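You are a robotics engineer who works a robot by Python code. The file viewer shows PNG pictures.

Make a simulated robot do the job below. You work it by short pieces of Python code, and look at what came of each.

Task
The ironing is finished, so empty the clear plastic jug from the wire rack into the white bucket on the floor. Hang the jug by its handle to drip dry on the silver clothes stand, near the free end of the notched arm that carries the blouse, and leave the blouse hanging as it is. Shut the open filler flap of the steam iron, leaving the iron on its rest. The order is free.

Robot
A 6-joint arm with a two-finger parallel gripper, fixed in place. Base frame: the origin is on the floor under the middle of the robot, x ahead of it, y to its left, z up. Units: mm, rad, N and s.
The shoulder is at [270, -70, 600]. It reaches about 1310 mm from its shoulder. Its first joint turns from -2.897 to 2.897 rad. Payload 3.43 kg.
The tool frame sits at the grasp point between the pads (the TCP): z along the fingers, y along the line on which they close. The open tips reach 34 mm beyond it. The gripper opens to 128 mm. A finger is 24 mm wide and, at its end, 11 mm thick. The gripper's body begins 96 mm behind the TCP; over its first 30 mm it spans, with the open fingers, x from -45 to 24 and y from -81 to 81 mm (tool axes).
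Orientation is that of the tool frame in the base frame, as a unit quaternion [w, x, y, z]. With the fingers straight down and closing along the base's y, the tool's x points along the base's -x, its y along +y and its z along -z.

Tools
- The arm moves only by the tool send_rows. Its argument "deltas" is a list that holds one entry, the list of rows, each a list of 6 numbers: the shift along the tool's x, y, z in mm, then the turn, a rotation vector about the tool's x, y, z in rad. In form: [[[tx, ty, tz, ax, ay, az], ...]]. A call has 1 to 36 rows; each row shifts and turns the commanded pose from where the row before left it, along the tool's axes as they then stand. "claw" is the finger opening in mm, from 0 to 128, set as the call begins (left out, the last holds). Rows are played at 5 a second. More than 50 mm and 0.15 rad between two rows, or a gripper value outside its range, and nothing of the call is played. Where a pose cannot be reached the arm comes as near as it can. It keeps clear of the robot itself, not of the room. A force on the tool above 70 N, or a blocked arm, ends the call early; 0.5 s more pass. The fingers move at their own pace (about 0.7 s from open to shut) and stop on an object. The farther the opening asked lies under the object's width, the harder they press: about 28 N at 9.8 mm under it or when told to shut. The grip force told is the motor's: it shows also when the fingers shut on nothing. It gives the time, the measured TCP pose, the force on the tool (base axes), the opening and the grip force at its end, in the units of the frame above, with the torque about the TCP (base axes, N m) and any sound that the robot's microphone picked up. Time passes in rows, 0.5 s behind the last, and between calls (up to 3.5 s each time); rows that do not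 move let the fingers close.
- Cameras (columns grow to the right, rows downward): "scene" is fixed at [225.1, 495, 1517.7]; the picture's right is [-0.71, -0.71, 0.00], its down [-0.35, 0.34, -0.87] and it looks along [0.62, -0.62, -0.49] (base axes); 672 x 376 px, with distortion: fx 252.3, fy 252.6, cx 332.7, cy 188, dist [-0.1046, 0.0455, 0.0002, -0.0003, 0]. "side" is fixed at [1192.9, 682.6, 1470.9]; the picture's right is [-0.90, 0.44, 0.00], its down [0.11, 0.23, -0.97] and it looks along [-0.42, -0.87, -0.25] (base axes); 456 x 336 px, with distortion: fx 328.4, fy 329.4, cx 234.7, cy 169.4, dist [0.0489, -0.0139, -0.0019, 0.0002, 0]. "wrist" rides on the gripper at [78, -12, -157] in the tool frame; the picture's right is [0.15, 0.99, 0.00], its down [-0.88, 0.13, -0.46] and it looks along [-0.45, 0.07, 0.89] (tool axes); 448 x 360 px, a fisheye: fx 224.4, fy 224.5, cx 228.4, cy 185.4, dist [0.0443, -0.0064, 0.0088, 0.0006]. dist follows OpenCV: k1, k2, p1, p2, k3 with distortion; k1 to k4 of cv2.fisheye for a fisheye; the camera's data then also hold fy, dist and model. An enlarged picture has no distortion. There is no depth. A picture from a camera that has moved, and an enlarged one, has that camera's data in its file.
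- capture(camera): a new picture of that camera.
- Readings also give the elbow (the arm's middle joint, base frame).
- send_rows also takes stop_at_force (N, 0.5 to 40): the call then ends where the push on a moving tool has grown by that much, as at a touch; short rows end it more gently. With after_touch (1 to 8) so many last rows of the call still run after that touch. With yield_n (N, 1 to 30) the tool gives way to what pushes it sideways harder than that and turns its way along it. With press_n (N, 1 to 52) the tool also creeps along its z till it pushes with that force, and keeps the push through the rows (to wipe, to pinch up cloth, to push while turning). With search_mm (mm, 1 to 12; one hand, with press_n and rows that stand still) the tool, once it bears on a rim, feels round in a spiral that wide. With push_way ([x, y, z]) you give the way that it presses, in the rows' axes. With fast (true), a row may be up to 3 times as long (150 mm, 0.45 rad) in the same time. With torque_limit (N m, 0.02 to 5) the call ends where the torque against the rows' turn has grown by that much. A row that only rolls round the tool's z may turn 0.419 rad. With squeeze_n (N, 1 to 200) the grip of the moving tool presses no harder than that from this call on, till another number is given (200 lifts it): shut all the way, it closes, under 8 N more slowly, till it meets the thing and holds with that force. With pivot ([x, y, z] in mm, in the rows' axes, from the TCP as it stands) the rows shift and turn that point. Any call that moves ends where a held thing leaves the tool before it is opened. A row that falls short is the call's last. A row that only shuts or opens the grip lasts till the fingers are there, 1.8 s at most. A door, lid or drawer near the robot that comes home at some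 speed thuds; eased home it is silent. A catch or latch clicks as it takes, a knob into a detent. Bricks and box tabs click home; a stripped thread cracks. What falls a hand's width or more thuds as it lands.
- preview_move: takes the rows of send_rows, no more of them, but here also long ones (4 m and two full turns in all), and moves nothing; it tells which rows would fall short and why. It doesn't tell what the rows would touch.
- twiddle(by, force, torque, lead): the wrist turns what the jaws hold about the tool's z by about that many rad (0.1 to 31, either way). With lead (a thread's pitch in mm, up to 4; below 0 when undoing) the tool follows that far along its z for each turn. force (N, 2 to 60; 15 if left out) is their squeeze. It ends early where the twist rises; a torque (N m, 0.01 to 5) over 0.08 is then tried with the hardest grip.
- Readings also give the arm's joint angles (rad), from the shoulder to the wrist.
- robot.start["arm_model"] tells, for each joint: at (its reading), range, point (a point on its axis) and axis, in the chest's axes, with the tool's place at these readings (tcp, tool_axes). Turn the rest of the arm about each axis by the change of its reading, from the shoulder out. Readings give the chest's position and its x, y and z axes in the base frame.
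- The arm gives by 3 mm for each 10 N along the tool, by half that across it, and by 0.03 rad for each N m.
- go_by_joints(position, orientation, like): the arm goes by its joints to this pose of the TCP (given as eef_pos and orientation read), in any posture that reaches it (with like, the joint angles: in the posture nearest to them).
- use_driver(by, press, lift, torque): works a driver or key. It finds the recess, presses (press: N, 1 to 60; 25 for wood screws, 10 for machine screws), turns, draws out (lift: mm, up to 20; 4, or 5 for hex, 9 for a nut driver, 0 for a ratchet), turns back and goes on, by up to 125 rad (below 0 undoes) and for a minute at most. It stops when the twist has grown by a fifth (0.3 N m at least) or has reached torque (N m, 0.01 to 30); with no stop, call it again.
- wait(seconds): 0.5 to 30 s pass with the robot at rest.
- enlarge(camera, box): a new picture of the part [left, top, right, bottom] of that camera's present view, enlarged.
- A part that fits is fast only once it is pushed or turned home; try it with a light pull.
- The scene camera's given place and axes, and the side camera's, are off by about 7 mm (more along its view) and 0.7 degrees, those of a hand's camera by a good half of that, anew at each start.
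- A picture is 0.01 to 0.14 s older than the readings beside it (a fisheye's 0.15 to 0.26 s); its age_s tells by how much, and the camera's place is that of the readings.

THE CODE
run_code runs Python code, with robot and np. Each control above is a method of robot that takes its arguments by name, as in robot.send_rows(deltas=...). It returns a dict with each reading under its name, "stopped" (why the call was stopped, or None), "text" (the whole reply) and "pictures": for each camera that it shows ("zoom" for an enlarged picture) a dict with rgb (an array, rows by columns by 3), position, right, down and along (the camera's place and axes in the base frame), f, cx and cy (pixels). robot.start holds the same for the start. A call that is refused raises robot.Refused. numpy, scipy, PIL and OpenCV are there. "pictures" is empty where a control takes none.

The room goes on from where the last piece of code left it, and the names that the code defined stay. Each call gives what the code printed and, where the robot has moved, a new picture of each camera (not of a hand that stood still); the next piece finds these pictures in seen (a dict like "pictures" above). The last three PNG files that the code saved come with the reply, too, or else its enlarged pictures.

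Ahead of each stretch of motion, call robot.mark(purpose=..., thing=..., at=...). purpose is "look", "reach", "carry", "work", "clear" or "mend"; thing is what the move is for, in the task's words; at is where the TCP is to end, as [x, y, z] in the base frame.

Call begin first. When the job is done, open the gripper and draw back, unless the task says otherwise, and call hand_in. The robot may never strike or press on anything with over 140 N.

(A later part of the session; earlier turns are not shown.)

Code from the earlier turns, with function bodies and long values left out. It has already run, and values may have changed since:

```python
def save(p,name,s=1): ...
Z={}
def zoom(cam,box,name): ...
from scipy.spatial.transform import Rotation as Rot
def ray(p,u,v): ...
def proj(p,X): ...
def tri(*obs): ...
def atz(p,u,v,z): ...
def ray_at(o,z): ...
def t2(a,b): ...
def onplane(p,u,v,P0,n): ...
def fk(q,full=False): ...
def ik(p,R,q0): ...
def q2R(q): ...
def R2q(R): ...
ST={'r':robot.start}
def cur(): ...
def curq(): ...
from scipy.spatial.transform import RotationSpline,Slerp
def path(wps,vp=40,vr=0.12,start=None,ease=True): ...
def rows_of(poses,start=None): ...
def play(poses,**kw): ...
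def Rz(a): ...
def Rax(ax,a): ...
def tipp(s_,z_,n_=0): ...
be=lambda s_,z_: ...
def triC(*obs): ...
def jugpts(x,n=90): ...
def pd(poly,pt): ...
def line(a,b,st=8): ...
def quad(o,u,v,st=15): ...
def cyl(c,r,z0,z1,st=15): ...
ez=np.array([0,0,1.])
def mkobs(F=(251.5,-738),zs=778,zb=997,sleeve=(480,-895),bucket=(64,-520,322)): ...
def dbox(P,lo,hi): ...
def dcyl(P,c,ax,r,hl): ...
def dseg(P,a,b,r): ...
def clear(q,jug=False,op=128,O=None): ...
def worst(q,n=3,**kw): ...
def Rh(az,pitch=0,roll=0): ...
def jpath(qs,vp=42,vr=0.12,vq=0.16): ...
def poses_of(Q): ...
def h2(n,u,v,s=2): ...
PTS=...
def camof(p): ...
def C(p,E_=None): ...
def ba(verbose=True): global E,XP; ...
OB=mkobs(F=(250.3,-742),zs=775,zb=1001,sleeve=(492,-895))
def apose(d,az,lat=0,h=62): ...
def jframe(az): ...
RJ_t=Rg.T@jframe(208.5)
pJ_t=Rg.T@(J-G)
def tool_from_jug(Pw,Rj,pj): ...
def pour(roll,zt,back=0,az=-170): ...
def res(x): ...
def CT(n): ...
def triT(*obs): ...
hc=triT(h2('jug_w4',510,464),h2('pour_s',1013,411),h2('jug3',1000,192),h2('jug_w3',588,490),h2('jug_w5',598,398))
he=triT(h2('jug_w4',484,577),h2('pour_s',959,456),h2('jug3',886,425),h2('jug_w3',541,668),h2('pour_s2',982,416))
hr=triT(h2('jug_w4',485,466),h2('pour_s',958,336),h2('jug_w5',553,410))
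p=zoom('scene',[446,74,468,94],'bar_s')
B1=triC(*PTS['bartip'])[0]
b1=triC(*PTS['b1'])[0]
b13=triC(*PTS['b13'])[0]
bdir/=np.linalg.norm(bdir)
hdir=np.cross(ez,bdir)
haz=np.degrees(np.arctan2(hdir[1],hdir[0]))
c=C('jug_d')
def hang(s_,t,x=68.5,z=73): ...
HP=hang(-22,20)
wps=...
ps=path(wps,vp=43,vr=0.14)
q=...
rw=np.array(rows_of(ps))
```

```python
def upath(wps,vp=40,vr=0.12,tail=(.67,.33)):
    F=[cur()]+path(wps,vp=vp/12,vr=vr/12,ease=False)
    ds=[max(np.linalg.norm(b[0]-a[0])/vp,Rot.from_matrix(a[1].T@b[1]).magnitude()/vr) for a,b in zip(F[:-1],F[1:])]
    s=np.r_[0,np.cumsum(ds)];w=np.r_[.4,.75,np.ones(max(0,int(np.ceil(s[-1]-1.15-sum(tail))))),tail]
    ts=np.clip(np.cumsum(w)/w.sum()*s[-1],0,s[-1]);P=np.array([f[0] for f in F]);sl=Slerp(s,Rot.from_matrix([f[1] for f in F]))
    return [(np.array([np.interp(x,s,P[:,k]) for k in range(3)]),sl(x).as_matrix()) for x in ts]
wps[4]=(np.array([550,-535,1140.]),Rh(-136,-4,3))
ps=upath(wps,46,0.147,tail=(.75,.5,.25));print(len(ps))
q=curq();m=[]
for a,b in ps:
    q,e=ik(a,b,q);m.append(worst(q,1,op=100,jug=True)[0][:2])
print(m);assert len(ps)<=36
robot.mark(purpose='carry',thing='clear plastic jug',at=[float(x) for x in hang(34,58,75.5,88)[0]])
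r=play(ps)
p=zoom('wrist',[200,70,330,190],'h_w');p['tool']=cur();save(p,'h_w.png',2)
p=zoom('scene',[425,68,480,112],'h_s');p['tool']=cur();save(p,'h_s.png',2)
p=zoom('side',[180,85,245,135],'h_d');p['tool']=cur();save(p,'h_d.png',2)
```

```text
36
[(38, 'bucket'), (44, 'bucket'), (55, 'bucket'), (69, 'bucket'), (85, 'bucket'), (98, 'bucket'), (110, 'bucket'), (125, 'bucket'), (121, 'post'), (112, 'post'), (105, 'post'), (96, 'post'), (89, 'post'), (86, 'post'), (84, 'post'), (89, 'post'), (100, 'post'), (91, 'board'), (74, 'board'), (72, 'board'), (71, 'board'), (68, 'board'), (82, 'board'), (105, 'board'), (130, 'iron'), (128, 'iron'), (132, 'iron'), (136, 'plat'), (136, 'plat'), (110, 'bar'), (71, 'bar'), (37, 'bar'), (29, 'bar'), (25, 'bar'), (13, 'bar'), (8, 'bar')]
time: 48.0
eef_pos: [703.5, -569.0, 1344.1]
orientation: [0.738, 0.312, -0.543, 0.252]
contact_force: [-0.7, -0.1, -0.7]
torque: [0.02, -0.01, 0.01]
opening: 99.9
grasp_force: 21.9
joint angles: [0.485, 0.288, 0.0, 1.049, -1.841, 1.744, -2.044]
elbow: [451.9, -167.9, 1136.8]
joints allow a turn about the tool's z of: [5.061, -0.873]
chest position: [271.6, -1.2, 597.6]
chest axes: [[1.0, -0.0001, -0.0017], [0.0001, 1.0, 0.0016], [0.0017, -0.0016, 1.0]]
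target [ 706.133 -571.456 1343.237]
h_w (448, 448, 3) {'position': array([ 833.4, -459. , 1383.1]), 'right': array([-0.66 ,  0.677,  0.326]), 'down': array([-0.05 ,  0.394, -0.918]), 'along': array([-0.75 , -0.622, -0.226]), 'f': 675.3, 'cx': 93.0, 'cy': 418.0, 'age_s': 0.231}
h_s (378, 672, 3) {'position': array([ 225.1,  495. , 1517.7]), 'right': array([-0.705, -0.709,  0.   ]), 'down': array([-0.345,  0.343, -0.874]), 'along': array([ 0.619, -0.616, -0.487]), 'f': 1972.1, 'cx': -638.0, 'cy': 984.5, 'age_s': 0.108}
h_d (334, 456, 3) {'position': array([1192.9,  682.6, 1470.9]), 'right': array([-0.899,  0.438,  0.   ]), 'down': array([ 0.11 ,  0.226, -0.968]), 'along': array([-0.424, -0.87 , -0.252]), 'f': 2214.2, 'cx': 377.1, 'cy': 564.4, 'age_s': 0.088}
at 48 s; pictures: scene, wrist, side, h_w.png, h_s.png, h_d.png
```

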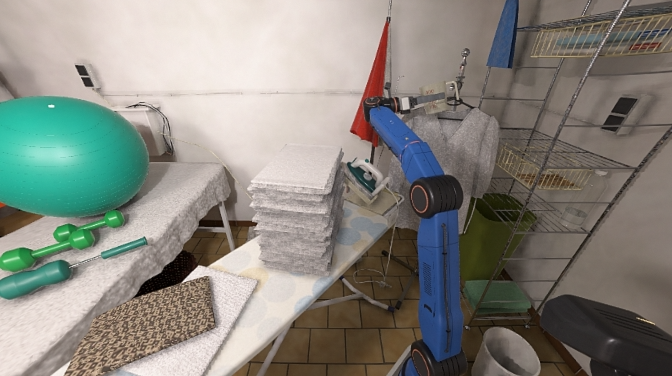

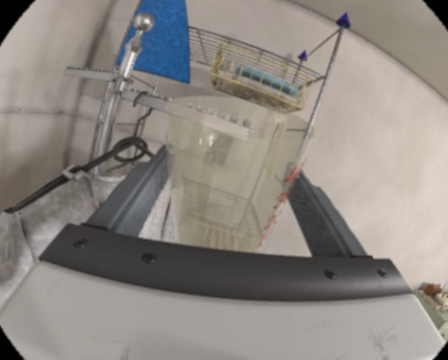

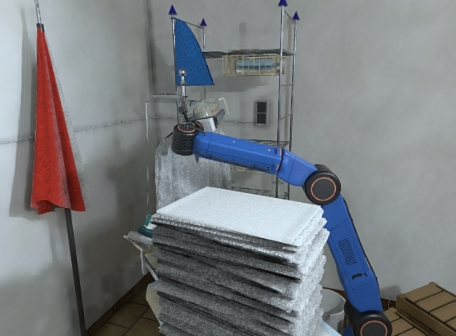

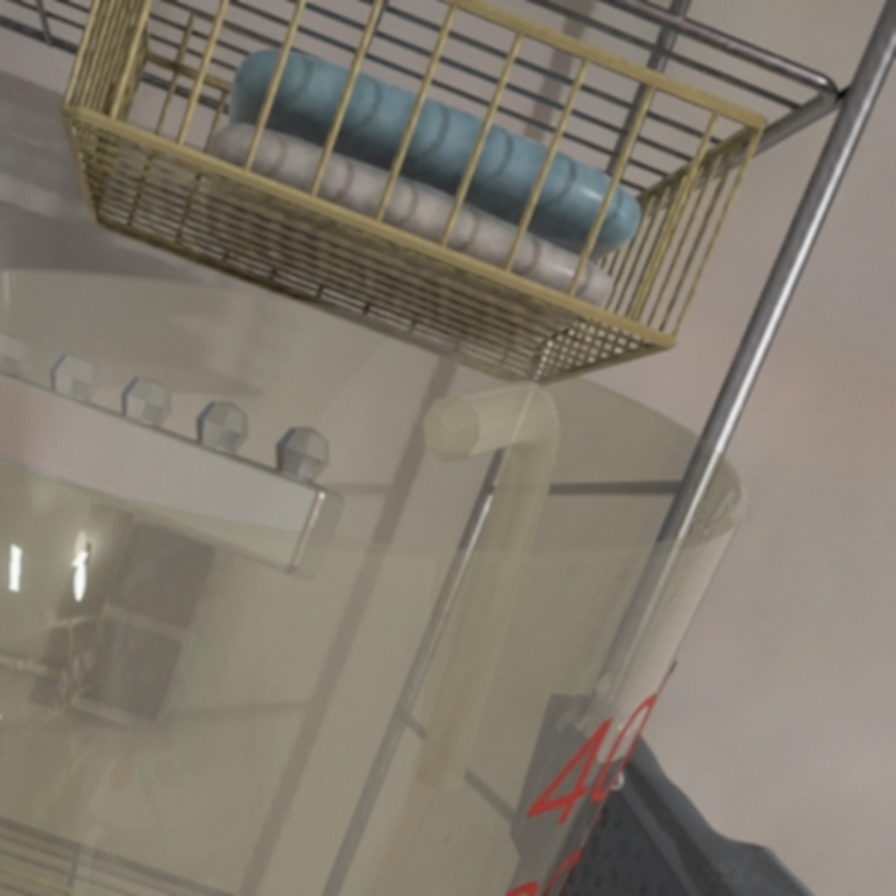

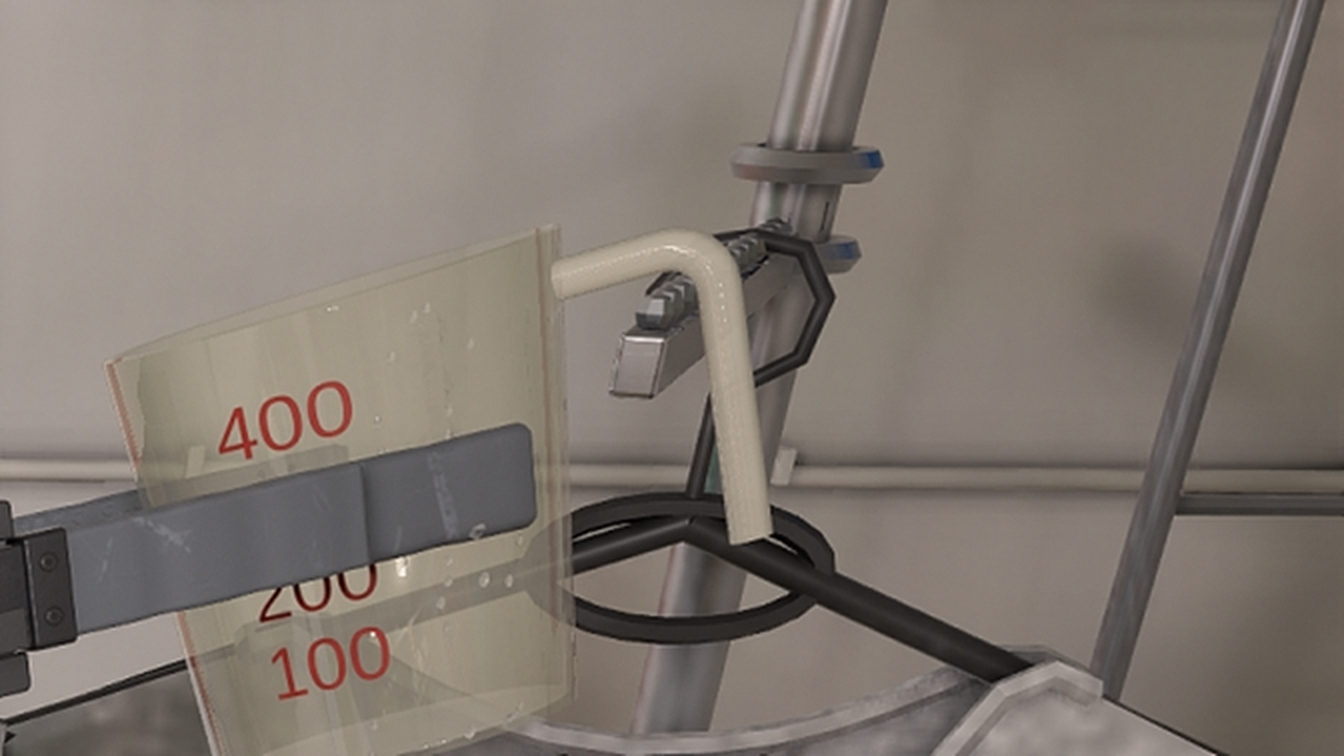

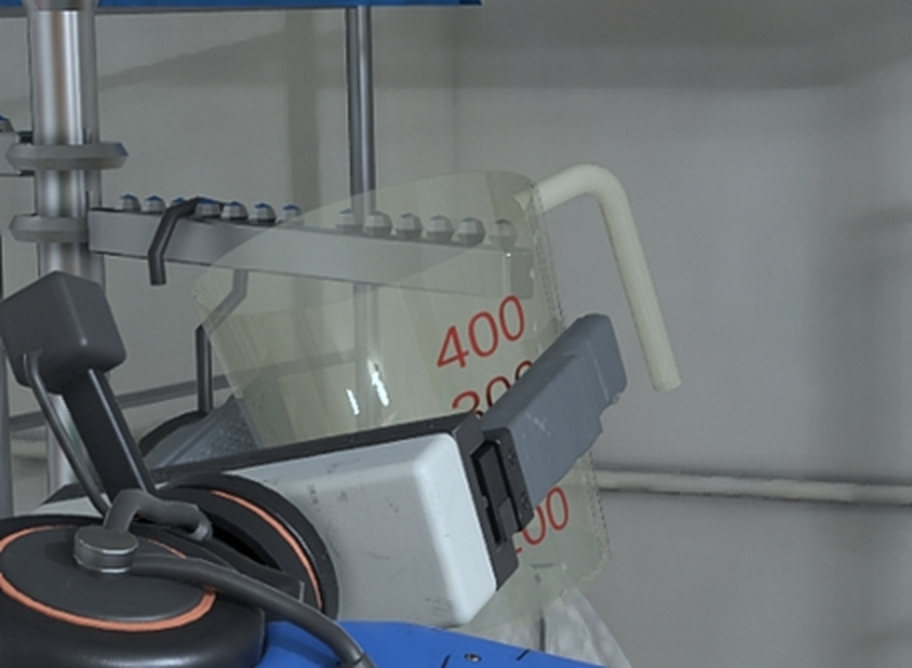

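```python
Bt=triC(h2('h_s',636,366),h2('h_d',520,274));print(Bt,B1)
def rel(X): d=X-B1;return np.array([-d@bdir,d@hdir,d[2]]).round(1)
for n,o in dict(end=[h2('h_s',752,541),h2('h_d',668,387),h2('h_w',438,778)],corner=[h2('h_s',703,259),h2('h_d',600,183),h2('h_w',529,409)],root=[h2('h_s',553,282),h2('h_d',527,205),h2('h_w',452,428)],b1=[h2('h_s',653,311),h2('h_d',502,233),h2('h_w',303,452)]).items():
    X,e=triC(*o[:2]);X3,e3=triC(*o);print(n,rel(X),e,rel(X3),e3)
p,R=cur()
for n,x in dict(end=[93,0,27],corner=[88,0,99],root=[55,0,101.5]).items(): print('model',n,rel(p+R@(pJ_t+RJ_t@np.array(x,float))))
Xe=triC(h2('h_s',703,259),h2('h_d',600,183),h2('h_w',529,409))[0]
prof={}
for n,(u,v) in dict(walltop=(561,300),wallbot=(577,690),rim=(558,226),under0=(565,297),under1=(655,272),incorner=(688,274),legin0=(699,305),legin1=(731,540),legout0=(742,290),legout1=(772,533),over0=(553,265),over1=(650,234)).items():
    X=onplane(C('h_s'),*h2('',u,v)[1:],Xe,bdir);prof[n]=RJ_t.T@(R.T@(X-p)-pJ_t);print(n,rel(X),prof[n].round(1))
```

```text
(array([ 647.1, -613.2, 1381.9]), [0.1, 0.1]) [ 646.9 -614.3 1381.7]
end [-25.6  38.8 -35.4] [0.1, 0.1] [-28.5  38.3 -34.5] [0.8, 1.7, 1.5]
corner [-26.1  12.3  28.5] [0.0, 0.0] [-28.4  11.5  30.4] [1.9, 2.0, 3.4]
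root [-31.9 -20.1  22.4] [0.7, 0.7] [-29.9 -19.9  22.8] [1.3, 1.0, 1.3]
b1 [ 8.  -0.6 12.5] [0.0, 0.0] [ 4.  -1.2 13.6] [1.3, 2.1, 2.0]
model end [-25.4  40.8 -34.4]
model corner [-25.7  11.7  31.7]
model root [-25.5 -20.2  22.9]
walltop [-28.4 -17.8  17.4] [55.4 -2.9 95.5]
wallbot [-28.4   6.8 -74.8] [47.4 -3.4  0.5]
rim [-28.4 -22.3  34.2] [ 56.9  -2.9 112.8]
under0 [-28.4 -17.   18.1] [56.4 -2.9 95.9]
under1 [-28.4   2.4  25.2] [77.  -2.8 96. ]
incorner [-28.4  10.   25.2] [84.2 -2.8 93.5]
legin0 [-28.4  14.1  18.4] [85.8 -2.8 85.7]
legin1 [-28.4  34.2 -35. ] [86.6 -3.1 28.6]
legout0 [-28.4  22.9  22.4] [95.4 -2.8 86.5]
legout1 [-28.4  43.1 -32.5] [95.8 -3.1 28. ]
over0 [-28.4 -21.4  25.2] [ 54.7  -2.9 104.1]
over1 [-28.4  -0.7  33.6] [ 77.   -2.8 105. ]
at 48 s; pictures: none, as the robot has not moved
```

```python
wps=[hang(-8,20,69.5,73),hang(20,22,69.5,73),hang(34,31,69.5,75),hang(35,45,70,79),hang(35,58,70.7,83.5)]
ps=upath(wps,5.0,0.06);print(len(ps))
q=curq();m=[]
for a,b in ps:
    q,e=ik(a,b,q);m.append([w[:2] for w in worst(q,2,op=128)])
print(m[::3],q)
robot.mark(purpose='carry',thing='clear plastic jug',at=[float(x) for x in hang(35,58,75.8,87)[0]])
r=play(ps,stop_at_force=3)
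p=zoom('wrist',[220,80,330,180],'h_w2');p['tool']=cur();save(p,'h_w2.png',2)
p=zoom('scene',[435,72,480,108],'h_s2');p['tool']=cur();save(p,'h_s2.png',2)
p=zoom('side',[185,90,235,128],'h_d2');p['tool']=cur();save(p,'h_d2.png',2)
```

```text
25
[[(55, 'bar'), (96, 'blouse')], [(43, 'bar'), (84, 'blouse')], [(29, 'bar'), (70, 'blouse')], [(16, 'bar'), (56, 'blouse')], [(7, 'bar'), (43, 'blouse')], [(6, 'bar'), (37, 'blouse')], [(8, 'bar'), (38, 'blouse')], [(10, 'bar'), (37, 'blouse')], [(12, 'bar'), (38, 'blouse')]] [ 0.684  0.178  1.524 -2.313  1.507 -2.031]
time: 53.3
eef_pos: [675.2, -639.3, 1302.5]
orientation: [0.892, 0.323, -0.259, 0.18]
contact_force: [-0.9, 0.0, 0.2]
torque: [-0.01, 0.0, 0.0]
opening: 99.9
grasp_force: 21.7
joint angles: [0.682, 0.171, 0.0, 1.524, -2.309, 1.497, -2.035]
elbow: [378.7, -159.8, 1158.5]
joints allow a turn about the tool's z of: [4.887, -0.873]
chest position: [271.5, -1.3, 597.7]
chest axes: [[1.0, 0.0, -0.0016], [0.0, 1.0, 0.0019], [0.0016, -0.0019, 1.0]]
target [ 675.105 -637.642 1302.301]
h_w2 (448, 448, 3) {'position': array([ 795.2, -528.9, 1240.1]), 'right': array([-0.368,  0.74 ,  0.563]), 'down': array([-0.613,  0.262, -0.746]), 'along': array([-0.7  , -0.619,  0.357]), 'f': 803.0, 'cx': 32.1, 'cy': 449.1, 'age_s': 0.239}
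h_s2 (378, 672, 3) {'position': array([ 225.1,  495. , 1517.7]), 'right': array([-0.705, -0.709,  0.   ]), 'down': array([-0.345,  0.343, -0.874]), 'along': array([ 0.619, -0.616, -0.487]), 'f': 2409.0, 'cx': -903.7, 'cy': 1161.1, 'age_s': 0.083}
h_d2 (334, 456, 3) {'position': array([1192.9,  682.6, 1470.9]), 'right': array([-0.899,  0.438,  0.   ]), 'down': array([ 0.11 ,  0.226, -0.968]), 'along': array([-0.424, -0.87 , -0.252]), 'f': 2910.9, 'cx': 446.3, 'cy': 698.8, 'age_s': 0.096}
at 53 s; pictures: scene, wrist, side, h_w2.png, h_s2.png, h_d2.png
```

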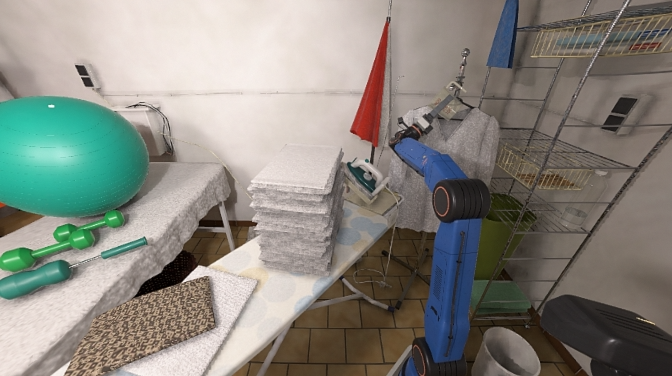

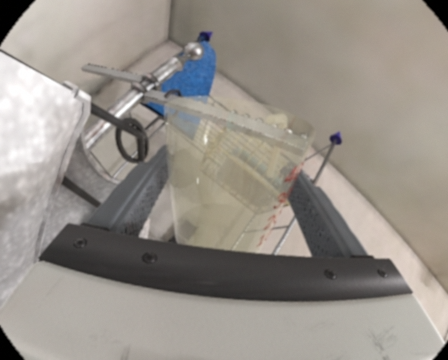

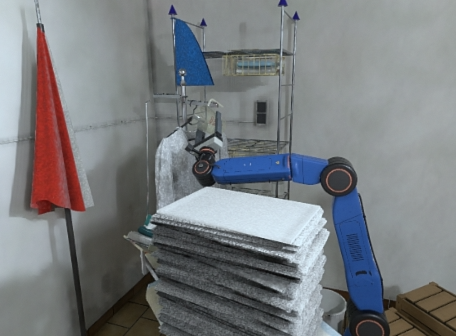

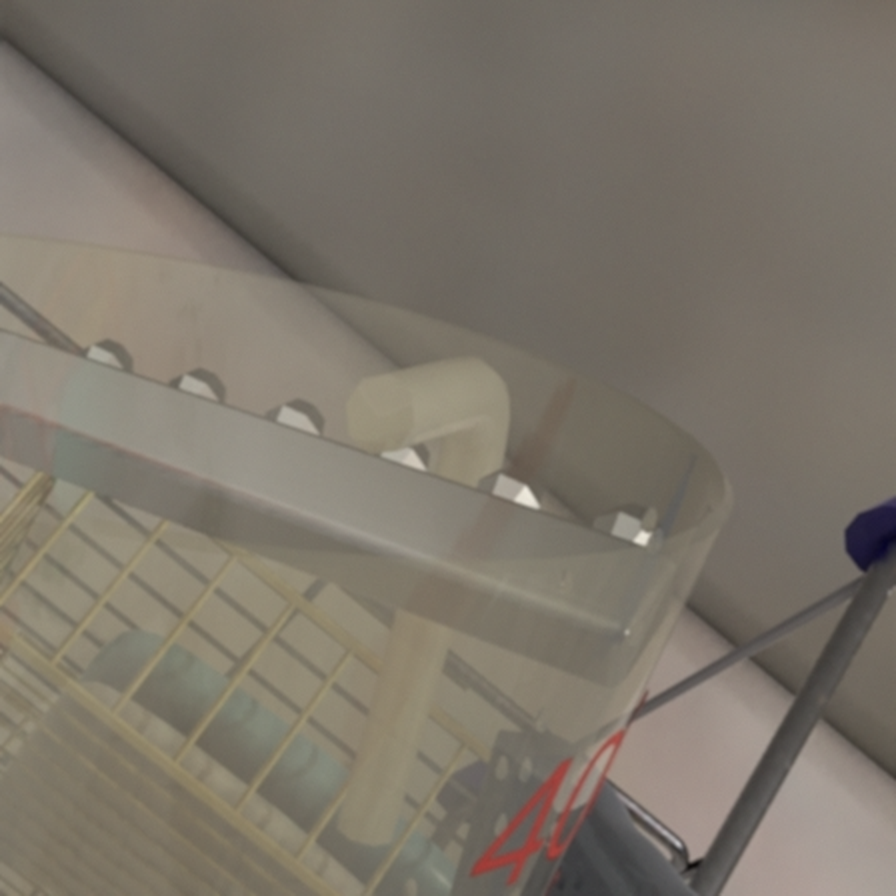

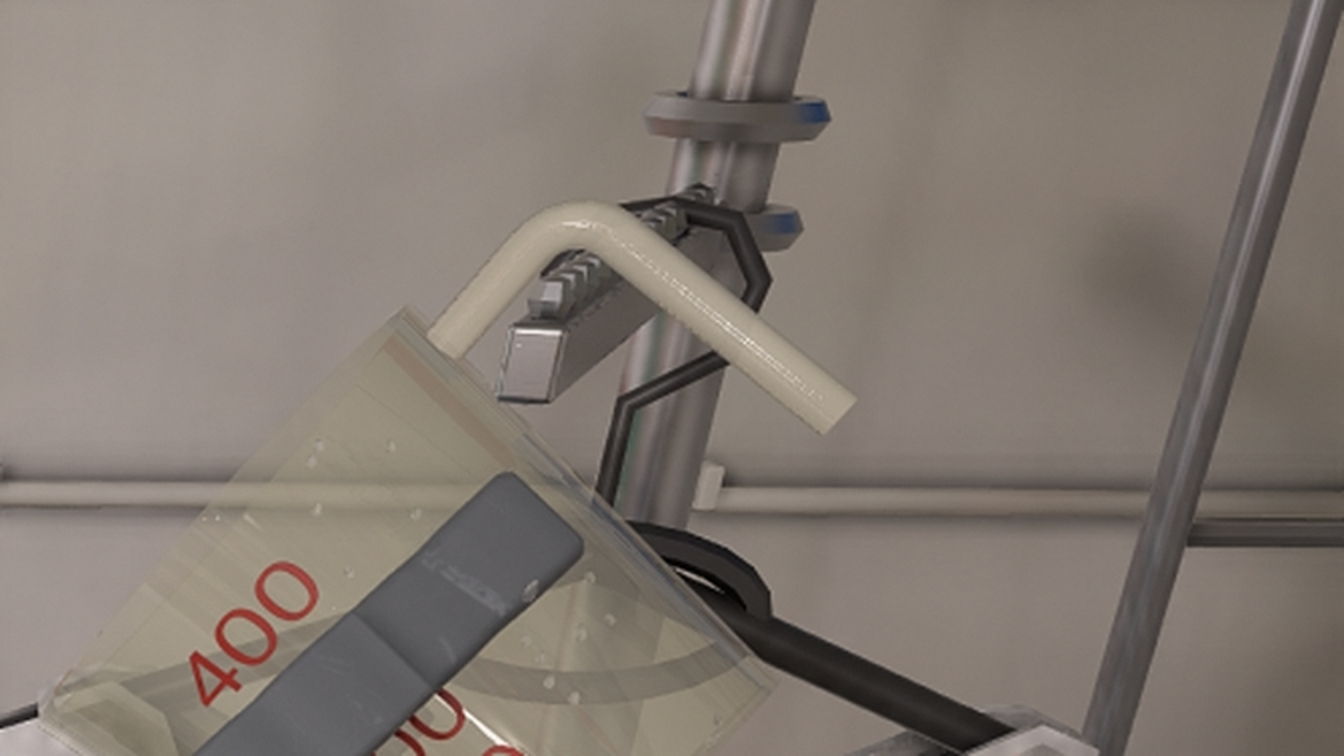

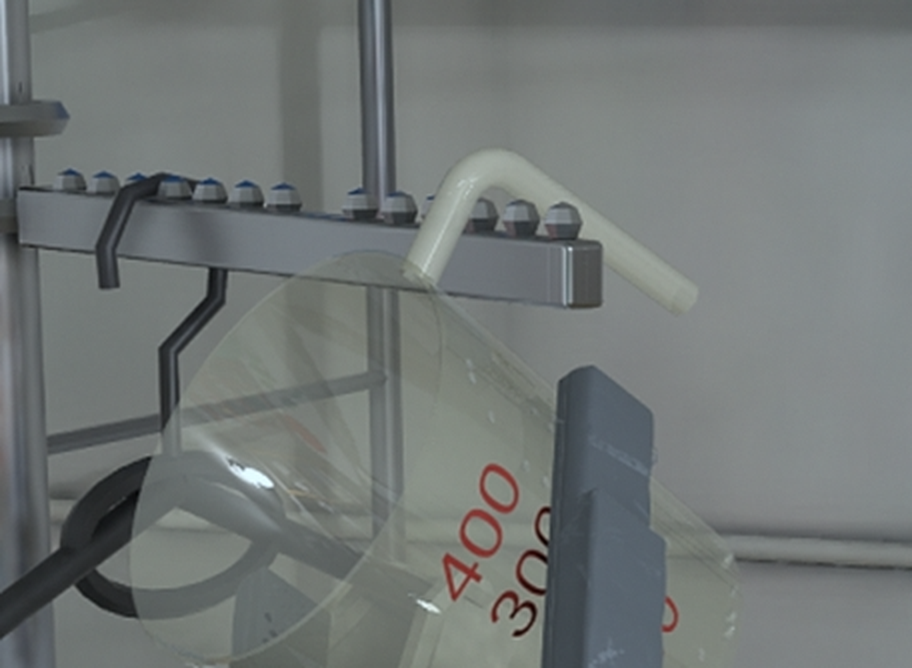

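```python
out={}
for n,o in dict(end=[h2('h_s2',841,416),h2('h_d2',686,302),h2('h_w2',368,832)],corner=[h2('h_s2',586,225),h2('h_d2',497,169),h2('h_w2',476,390)],b1=[h2('h_s2',549,299),h2('h_d2',562,220),h2('h_w2',625,532)],b2=[h2('h_s2',562,290),h2('h_d2',519,217),h2('h_w2',510,497)]).items():
    X,e=triC(*o[:2]);X3,e3=triC(*o);out[n]=(rel(X),rel(X3));print(n,rel(X),e,rel(X3),e3)
ds=33.8-np.mean([out['corner'][i][0]-(out['b1'][i][0]-8.1) for i in (0,1)]);print(ds);ds=float(np.clip(ds,-4,4))
p,R=cur()
ps=[(p-min(1,k/2)*ds*bdir-1.2*k*ez,R) for k in range(1,11)]
r=play(ps,stop_at_force=2)
p=zoom('scene',[435,72,480,108],'h_s3');p['tool']=cur();save(p,'h_s3.png',2)
p=zoom('side',[185,90,235,128],'h_d3');p['tool']=cur();save(p,'h_d3.png',2)
```

```text
end [ 35.7  57.7 -10.3] [0.8, 0.8] [ 32.7  57.6 -10.5] [1.5, 1.7, 2.0]
corner [34.6  0.1 23.8] [0.4, 0.4] [33.1 -1.3 24.6] [1.5, 1.2, 2.3]
b1 [ 7.7 -0.5 12.2] [0.1, 0.1] [ 5.1 -0.6 12.3] [0.5, 1.4, 1.2]
b2 [25.1 -0.5 12.3] [0.1, 0.1] [21.9 -0.7 12.3] [0.6, 1.8, 1.5]
-1.75
time: 55.1
eef_pos: [674.6, -635.5, 1295.9]
orientation: [0.892, 0.324, -0.257, 0.181]
contact_force: [0.5, 0.7, -0.9]
torque: [-0.02, 0.01, -0.03]
opening: 99.9
grasp_force: 21.6
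joint angles: [0.681, 0.168, 0.0, 1.541, -2.311, 1.508, -2.026]
elbow: [380.4, -157.9, 1159.5]
joints allow a turn about the tool's z of: [4.887, -0.873]
chest position: [271.5, -1.3, 597.7]
chest axes: [[1.0, 0.0, -0.0016], [0.0, 1.0, 0.0018], [0.0016, -0.0018, 1.0]]
stopped in row 6: the force on the tool changed by as much as was asked; the commanded pose now lies on the row's line, as far along as the tool got
target [ 674.787 -637.599 1290.5  ]
h_s3 (378, 672, 3) {'position': array([ 225.1,  495. , 1517.7]), 'right': array([-0.705, -0.709,  0.   ]), 'down': array([-0.345,  0.343, -0.874]), 'along': array([ 0.619, -0.616, -0.487]), 'f': 2409.0, 'cx': -903.7, 'cy': 1161.1, 'age_s': 0.106}
h_d3 (334, 456, 3) {'position': array([1192.9,  682.6, 1470.9]), 'right': array([-0.899,  0.438,  0.   ]), 'down': array([ 0.11 ,  0.226, -0.968]), 'along': array([-0.424, -0.87 , -0.252]), 'f': 2910.9, 'cx': 446.3, 'cy': 698.8, 'age_s': 0.086}
at 55 s; pictures: scene, wrist, side, h_s3.png, h_d3.png
```

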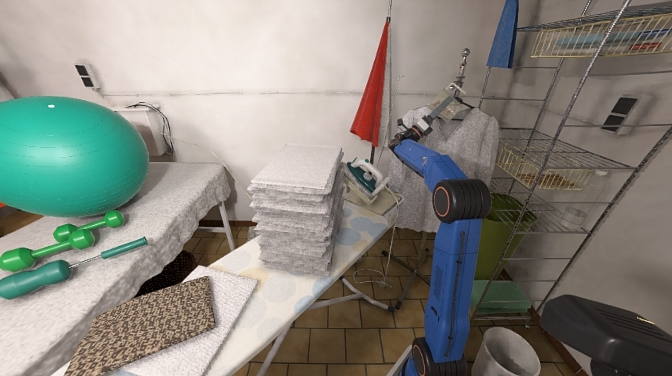

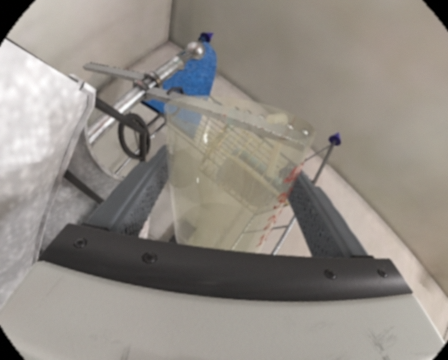

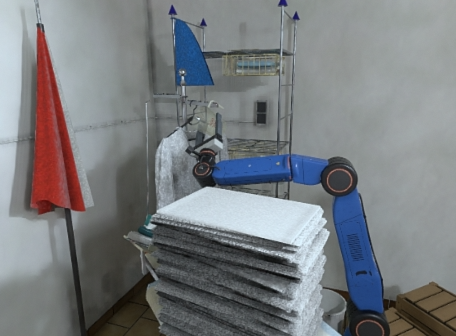

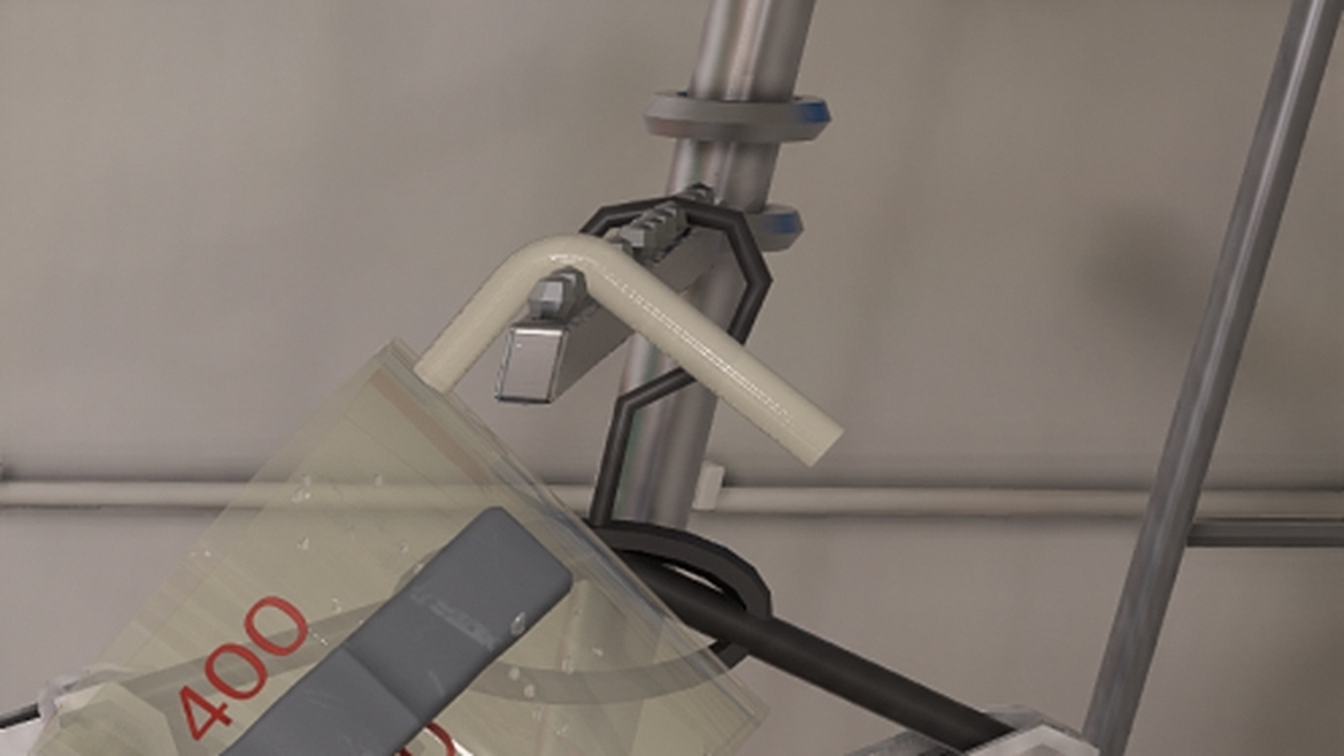

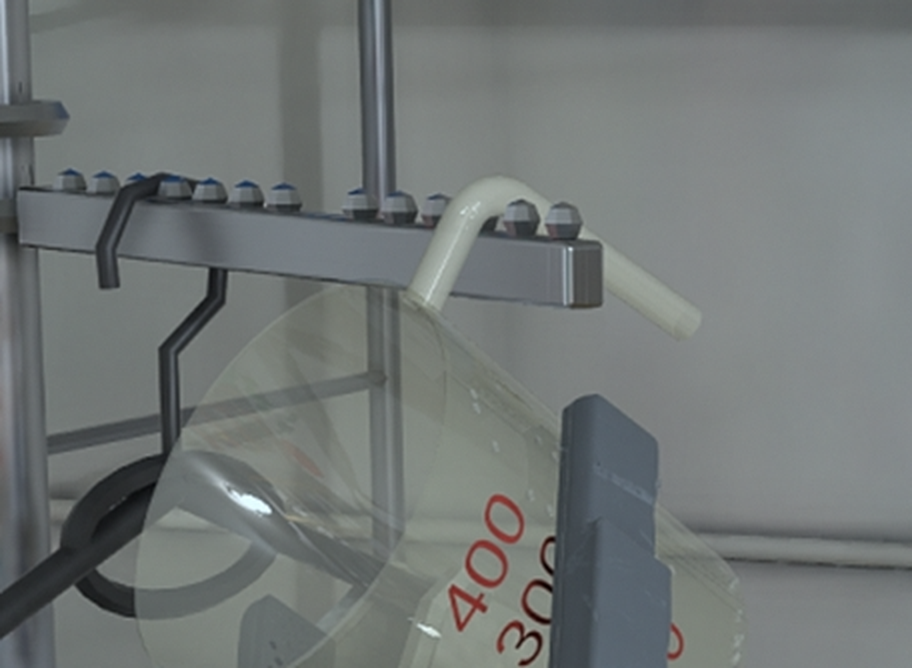

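```python
p,R=cur();out_p=p-150*R[:,2]
robot.mark(purpose='clear',thing='clear plastic jug',at=[float(x) for x in out_p])
r=robot.send_rows(deltas=[[[0]*6]],claw=128);ST['r']=r;print(r['text'])
q=curq()
for d in range(0,181,30):
    q,e=ik(p-d*R[:,2],R,q);print(d,q.round(2),round(e,1),worst(q,3))
p=zoom('scene',[425,72,485,122],'h_s4');p['tool']=cur();save(p,'h_s4.png',2)
p=zoom('side',[180,90,240,140],'h_d4');p['tool']=cur();save(p,'h_d4.png',2)
p=zoom('wrist',[120,50,350,250],'h_w4');p['tool']=cur();save(p,'h_w4.png',2)
```

```text
time: 55.8
eef_pos: [674.4, -635.3, 1295.7]
orientation: [0.892, 0.324, -0.257, 0.181]
contact_force: [-0.1, 0.2, 0.2]
mean force: [0.08, -0.13, -0.03]
torque: [0.01, -0.01, 0.0]
opening: 127.7
grasp_force: 0.0
joint angles: [0.679, 0.168, 0.0, 1.543, -2.311, 1.508, -2.028]
elbow: [376.9, -157.0, 1154.4]
joints allow a turn about the tool's z of: [4.887, -0.873]
chest position: [271.4, -1.3, 597.7]
chest axes: [[1.0, 0.0, -0.0016], [0.0, 1.0, 0.0018], [0.0016, -0.0018, 1.0]]
0 [ 0.68  0.17  1.54 -2.31  1.51 -2.02] 0.0 [(18, 'bar', 'fing'), (37, 'blouse', 'fing'), (109, 'iron', 'wrist')]
30 [ 0.65  0.17  1.59 -2.31  1.56 -2.01] 0.0 [(43, 'bar', 'fing'), (45, 'blouse', 'fing'), (89, 'iron', 'wrist')]
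60 [ 0.61  0.16  1.63 -2.3   1.62 -2.01] 0.0 [(59, 'blouse', 'fing'), (72, 'bar', 'fing'), (73, 'iron', 'wrist')]
90 [ 0.58  0.17  1.67 -2.29  1.67 -2.  ] 0.0 [(61, 'iron', 'wrist'), (72, 'blouse', 'fing'), (101, 'bar', 'fing')]
120 [ 0.54  0.17  1.71 -2.28  1.72 -1.99] 0.0 [(56, 'iron', 'wrist'), (86, 'blouse', 'fing'), (131, 'bar', 'fing')]
150 [ 0.5   0.17  1.74 -2.26  1.77 -1.98] 0.0 [(55, 'iron', 'wrist'), (99, 'blouse', 'fing'), (115, 'stack', 'wrist')]
180 [ 0.47  0.18  1.77 -2.25  1.83 -1.98] 0.0 [(58, 'iron', 'body'), (93, 'stack', 'wrist'), (112, 'blouse', 'fing')]
h_s4 (378, 672, 3) {'position': array([ 225.1,  495. , 1517.7]), 'right': array([-0.705, -0.709,  0.   ]), 'down': array([-0.345,  0.343, -0.874]), 'along': array([ 0.619, -0.616, -0.487]), 'f': 1747.5, 'cx': -545.1, 'cy': 843.5, 'age_s': 0.085}
h_d4 (334, 456, 3) {'position': array([1192.9,  682.6, 1470.9]), 'right': array([-0.899,  0.438,  0.   ]), 'down': array([ 0.11 ,  0.226, -0.968]), 'along': array([-0.424, -0.87 , -0.252]), 'f': 2210.6, 'cx': 393.8, 'cy': 530.6, 'age_s': 0.098}
h_w4 (448, 448, 3) {'position': array([ 795.5, -525.9, 1232.3]), 'right': array([-0.366,  0.739,  0.565]), 'down': array([-0.613,  0.265, -0.744]), 'along': array([-0.7  , -0.619,  0.356]), 'f': 355.2, 'cx': 208.5, 'cy': 299.4, 'age_s': 0.241}
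at 56 s; pictures: scene, wrist, side, h_s4.png, h_d4.png, h_w4.png
```

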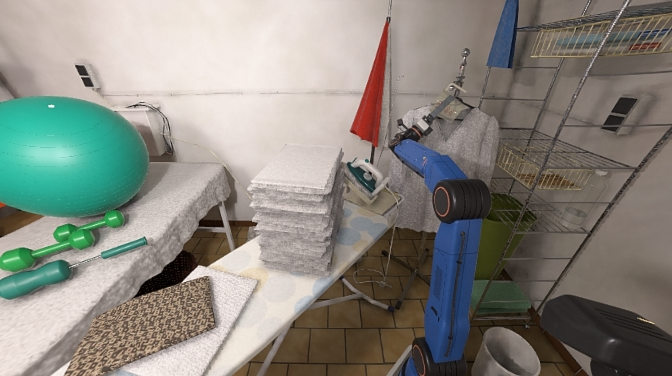

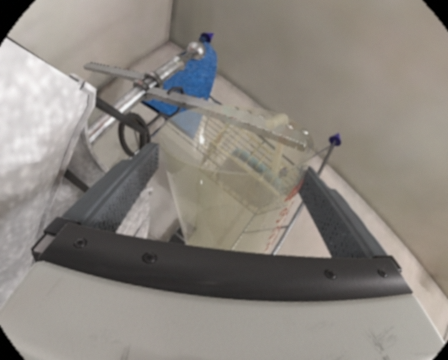

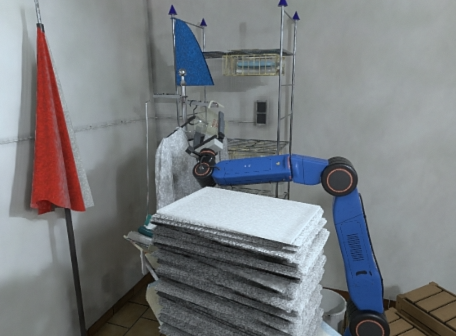

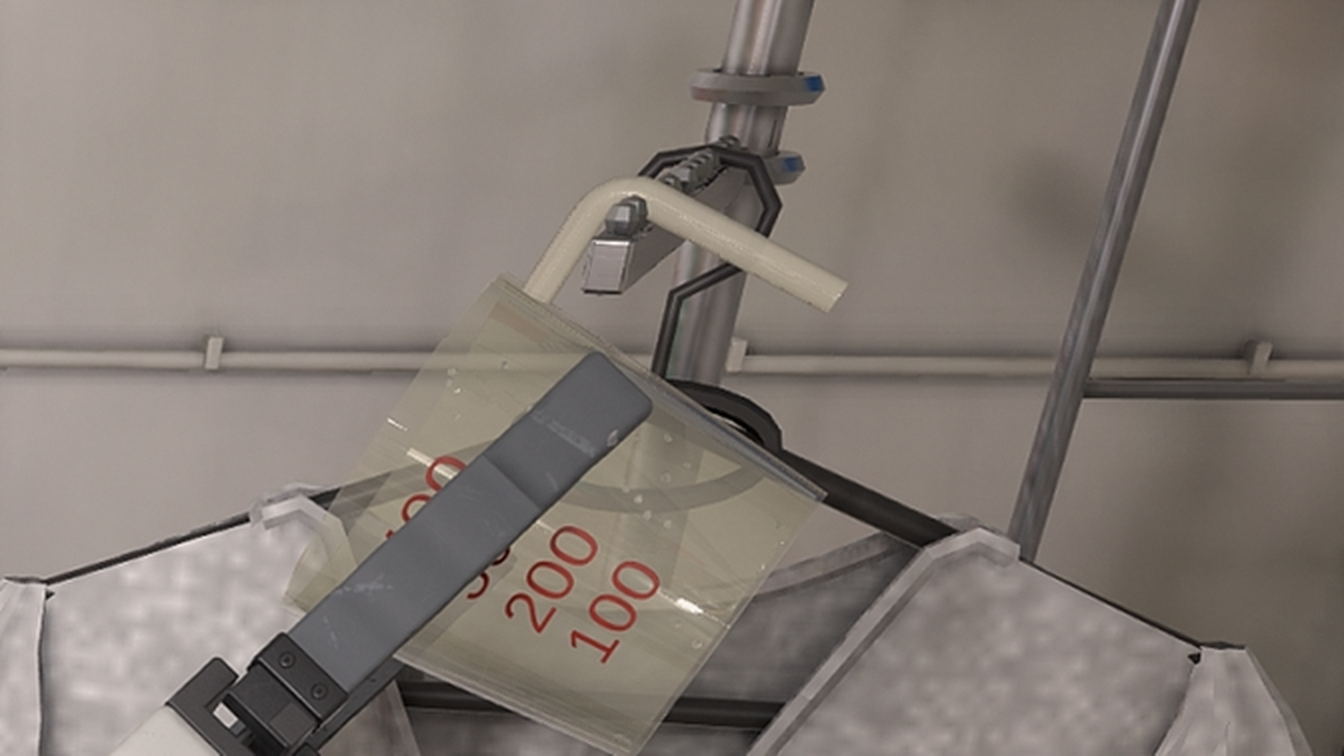

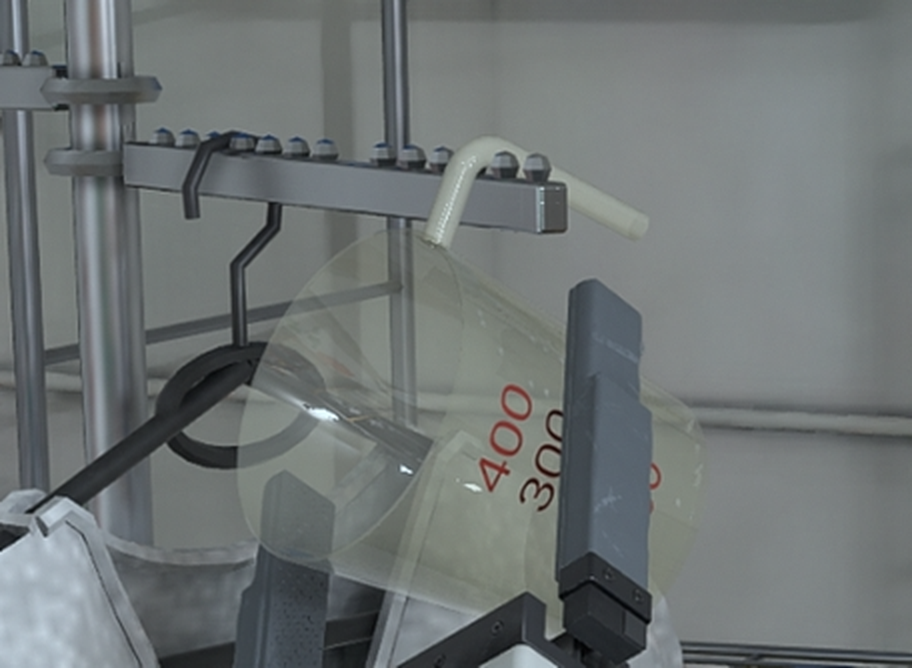

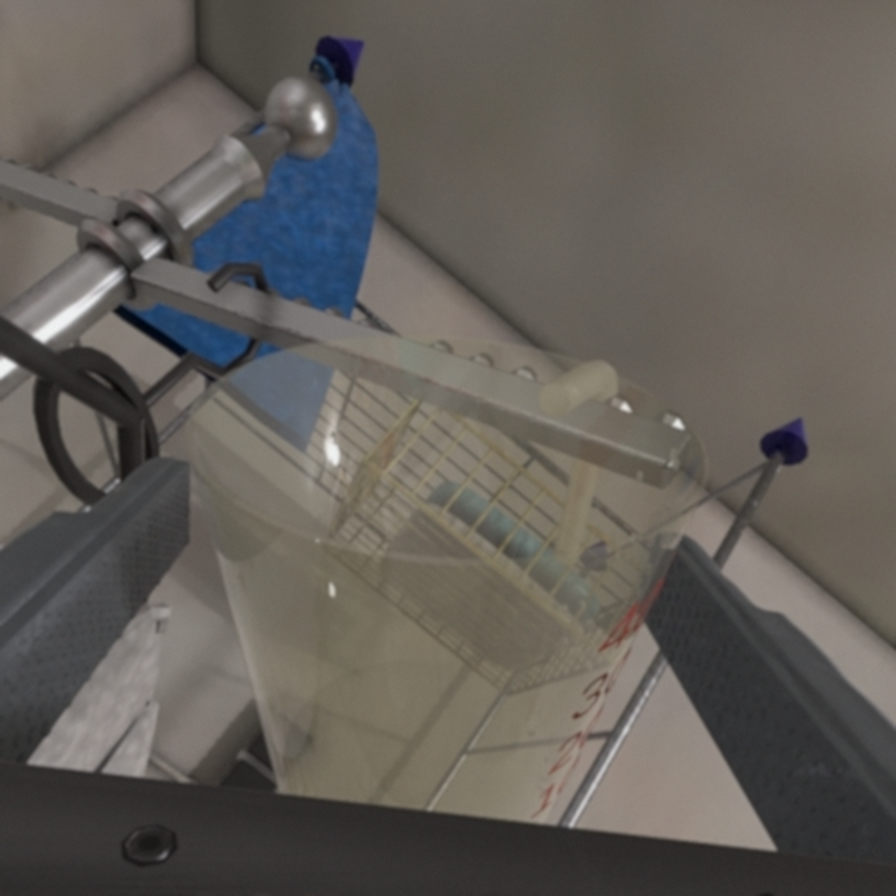

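```python
p,R=cur()
wps=[(p+R@np.array([0,-6,-14.]),R),(p+R@np.array([0,-8,-85.]),R),(p+R@np.array([0,-8,-135.])+np.array([-55,35,0]),R)]
ps=upath(wps,17,0.1);q=curq();m=[]
for a,b in ps:
    q,e=ik(a,b,q);m.append(worst(q,1)[0])
print(m,q)
robot.mark(purpose='clear',thing='clear plastic jug',at=[float(x) for x in ps[-1][0]])
r=play(ps)
```

```text
[(22, 'bar', 'fing'), (31, 'bar', 'fing'), (38, 'blouse', 'fing'), (43, 'blouse', 'fing'), (49, 'blouse', 'fing'), (57, 'iron', 'wrist'), (55, 'iron', 'wrist'), (57, 'iron', 'wrist'), (61, 'iron', 'wrist'), (69, 'iron', 'wrist'), (78, 'iron', 'wrist'), (86, 'iron', 'wrist'), (90, 'iron', 'wrist')] [ 0.521  0.074  1.859 -2.267  1.769 -1.963]
time: 59.3
eef_pos: [668.7, -514.9, 1203.8]
orientation: [0.892, 0.325, -0.257, 0.181]
contact_force: [0.2, -0.2, -0.2]
torque: [0.0, -0.01, 0.0]
opening: 127.7
grasp_force: 0.0
joint angles: [0.517, 0.068, 0.0, 1.855, -2.267, 1.768, -1.97]
elbow: [346.3, -111.2, 1169.0]
joints allow a turn about the tool's z of: [4.887, -1.047]
chest position: [271.4, -1.0, 597.7]
chest axes: [[1.0, 0.0, -0.0015], [0.0, 1.0, 0.0014], [0.0015, -0.0014, 1.0]]
target [ 669.405 -515.453 1203.02 ]
at 59 s; pictures: scene, wrist, side
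```

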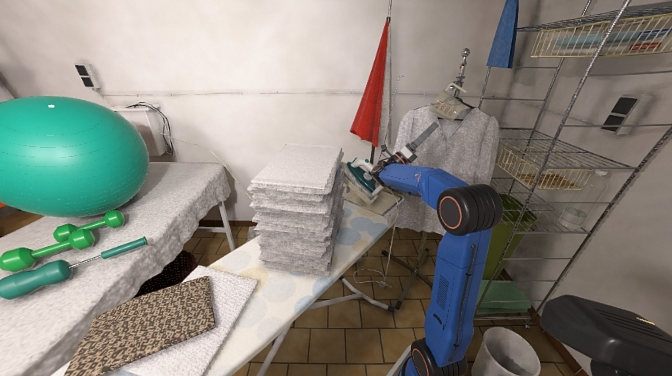

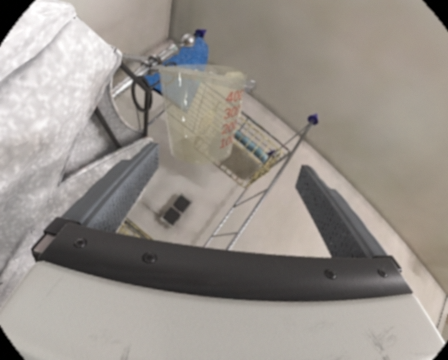

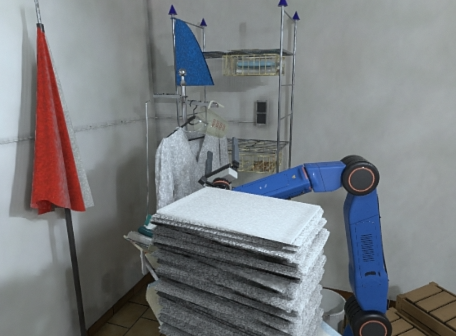

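```python
a=zoom('side',[150,60,240,140],'fin_d');b=zoom('scene',[390,30,520,150],'fin_s');c=zoom('scene',[335,145,410,225],'fin_iron');d=zoom('scene',[465,315,550,376],'fin_b');e_=zoom('scene',[470,140,620,260],'fin_r')
save(np.vstack([np.hstack([b['rgb'],c['rgb']]),np.hstack([d['rgb'],e_['rgb']])]),'fin.png')
save(np.hstack([Z['e']['rgb'],a['rgb']]),'fin_cmp.png',1.4)
w=zoom('wrist',[160,50,330,200],'fin_w');save(w,'fin_w.png',1.5)
```

```text
fin_d (334, 456, 3) {'position': array([1192.9,  682.6, 1470.9]), 'right': array([-0.899,  0.438,  0.   ]), 'down': array([ 0.11 ,  0.226, -0.968]), 'along': array([-0.424, -0.87 , -0.252]), 'f': 1385.3, 'cx': 394.7, 'cy': 456.9, 'age_s': 0.086}
fin_s (378, 672, 3) {'position': array([ 225.1,  495. , 1517.7]), 'right': array([-0.705, -0.709,  0.   ]), 'down': array([-0.345,  0.343, -0.874]), 'along': array([ 0.619, -0.616, -0.487]), 'f': 734.6, 'cx': -38.5, 'cy': 488.9, 'age_s': 0.106}
fin_iron (378, 672, 3) {'position': array([ 225.1,  495. , 1517.7]), 'right': array([-0.705, -0.709,  0.   ]), 'down': array([-0.345,  0.343, -0.874]), 'along': array([ 0.619, -0.616, -0.487]), 'f': 1177.8, 'cx': 147.7, 'cy': 202.8, 'age_s': 0.106}
fin_b (378, 672, 3) {'position': array([ 225.1,  495. , 1517.7]), 'right': array([-0.705, -0.709,  0.   ]), 'down': array([-0.345,  0.343, -0.874]), 'along': array([ 0.619, -0.616, -0.487]), 'f': 1425.1, 'cx': -709.0, 'cy': -750.5, 'age_s': 0.106}
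fin_r (378, 672, 3) {'position': array([ 225.1,  495. , 1517.7]), 'right': array([-0.705, -0.709,  0.   ]), 'down': array([-0.345,  0.343, -0.874]), 'along': array([ 0.619, -0.616, -0.487]), 'f': 749.8, 'cx': -326.7, 'cy': 151.0, 'age_s': 0.106}
fin_w (448, 448, 3) {'position': array([ 790.1, -406.5, 1141. ]), 'right': array([-0.365,  0.74 ,  0.565]), 'down': array([-0.615,  0.264, -0.743]), 'along': array([-0.699, -0.619,  0.358]), 'f': 499.5, 'cx': 175.8, 'cy': 387.7, 'age_s': 0.229}
at 59 s; pictures: fin.png, fin_cmp.png, fin_w.png
```

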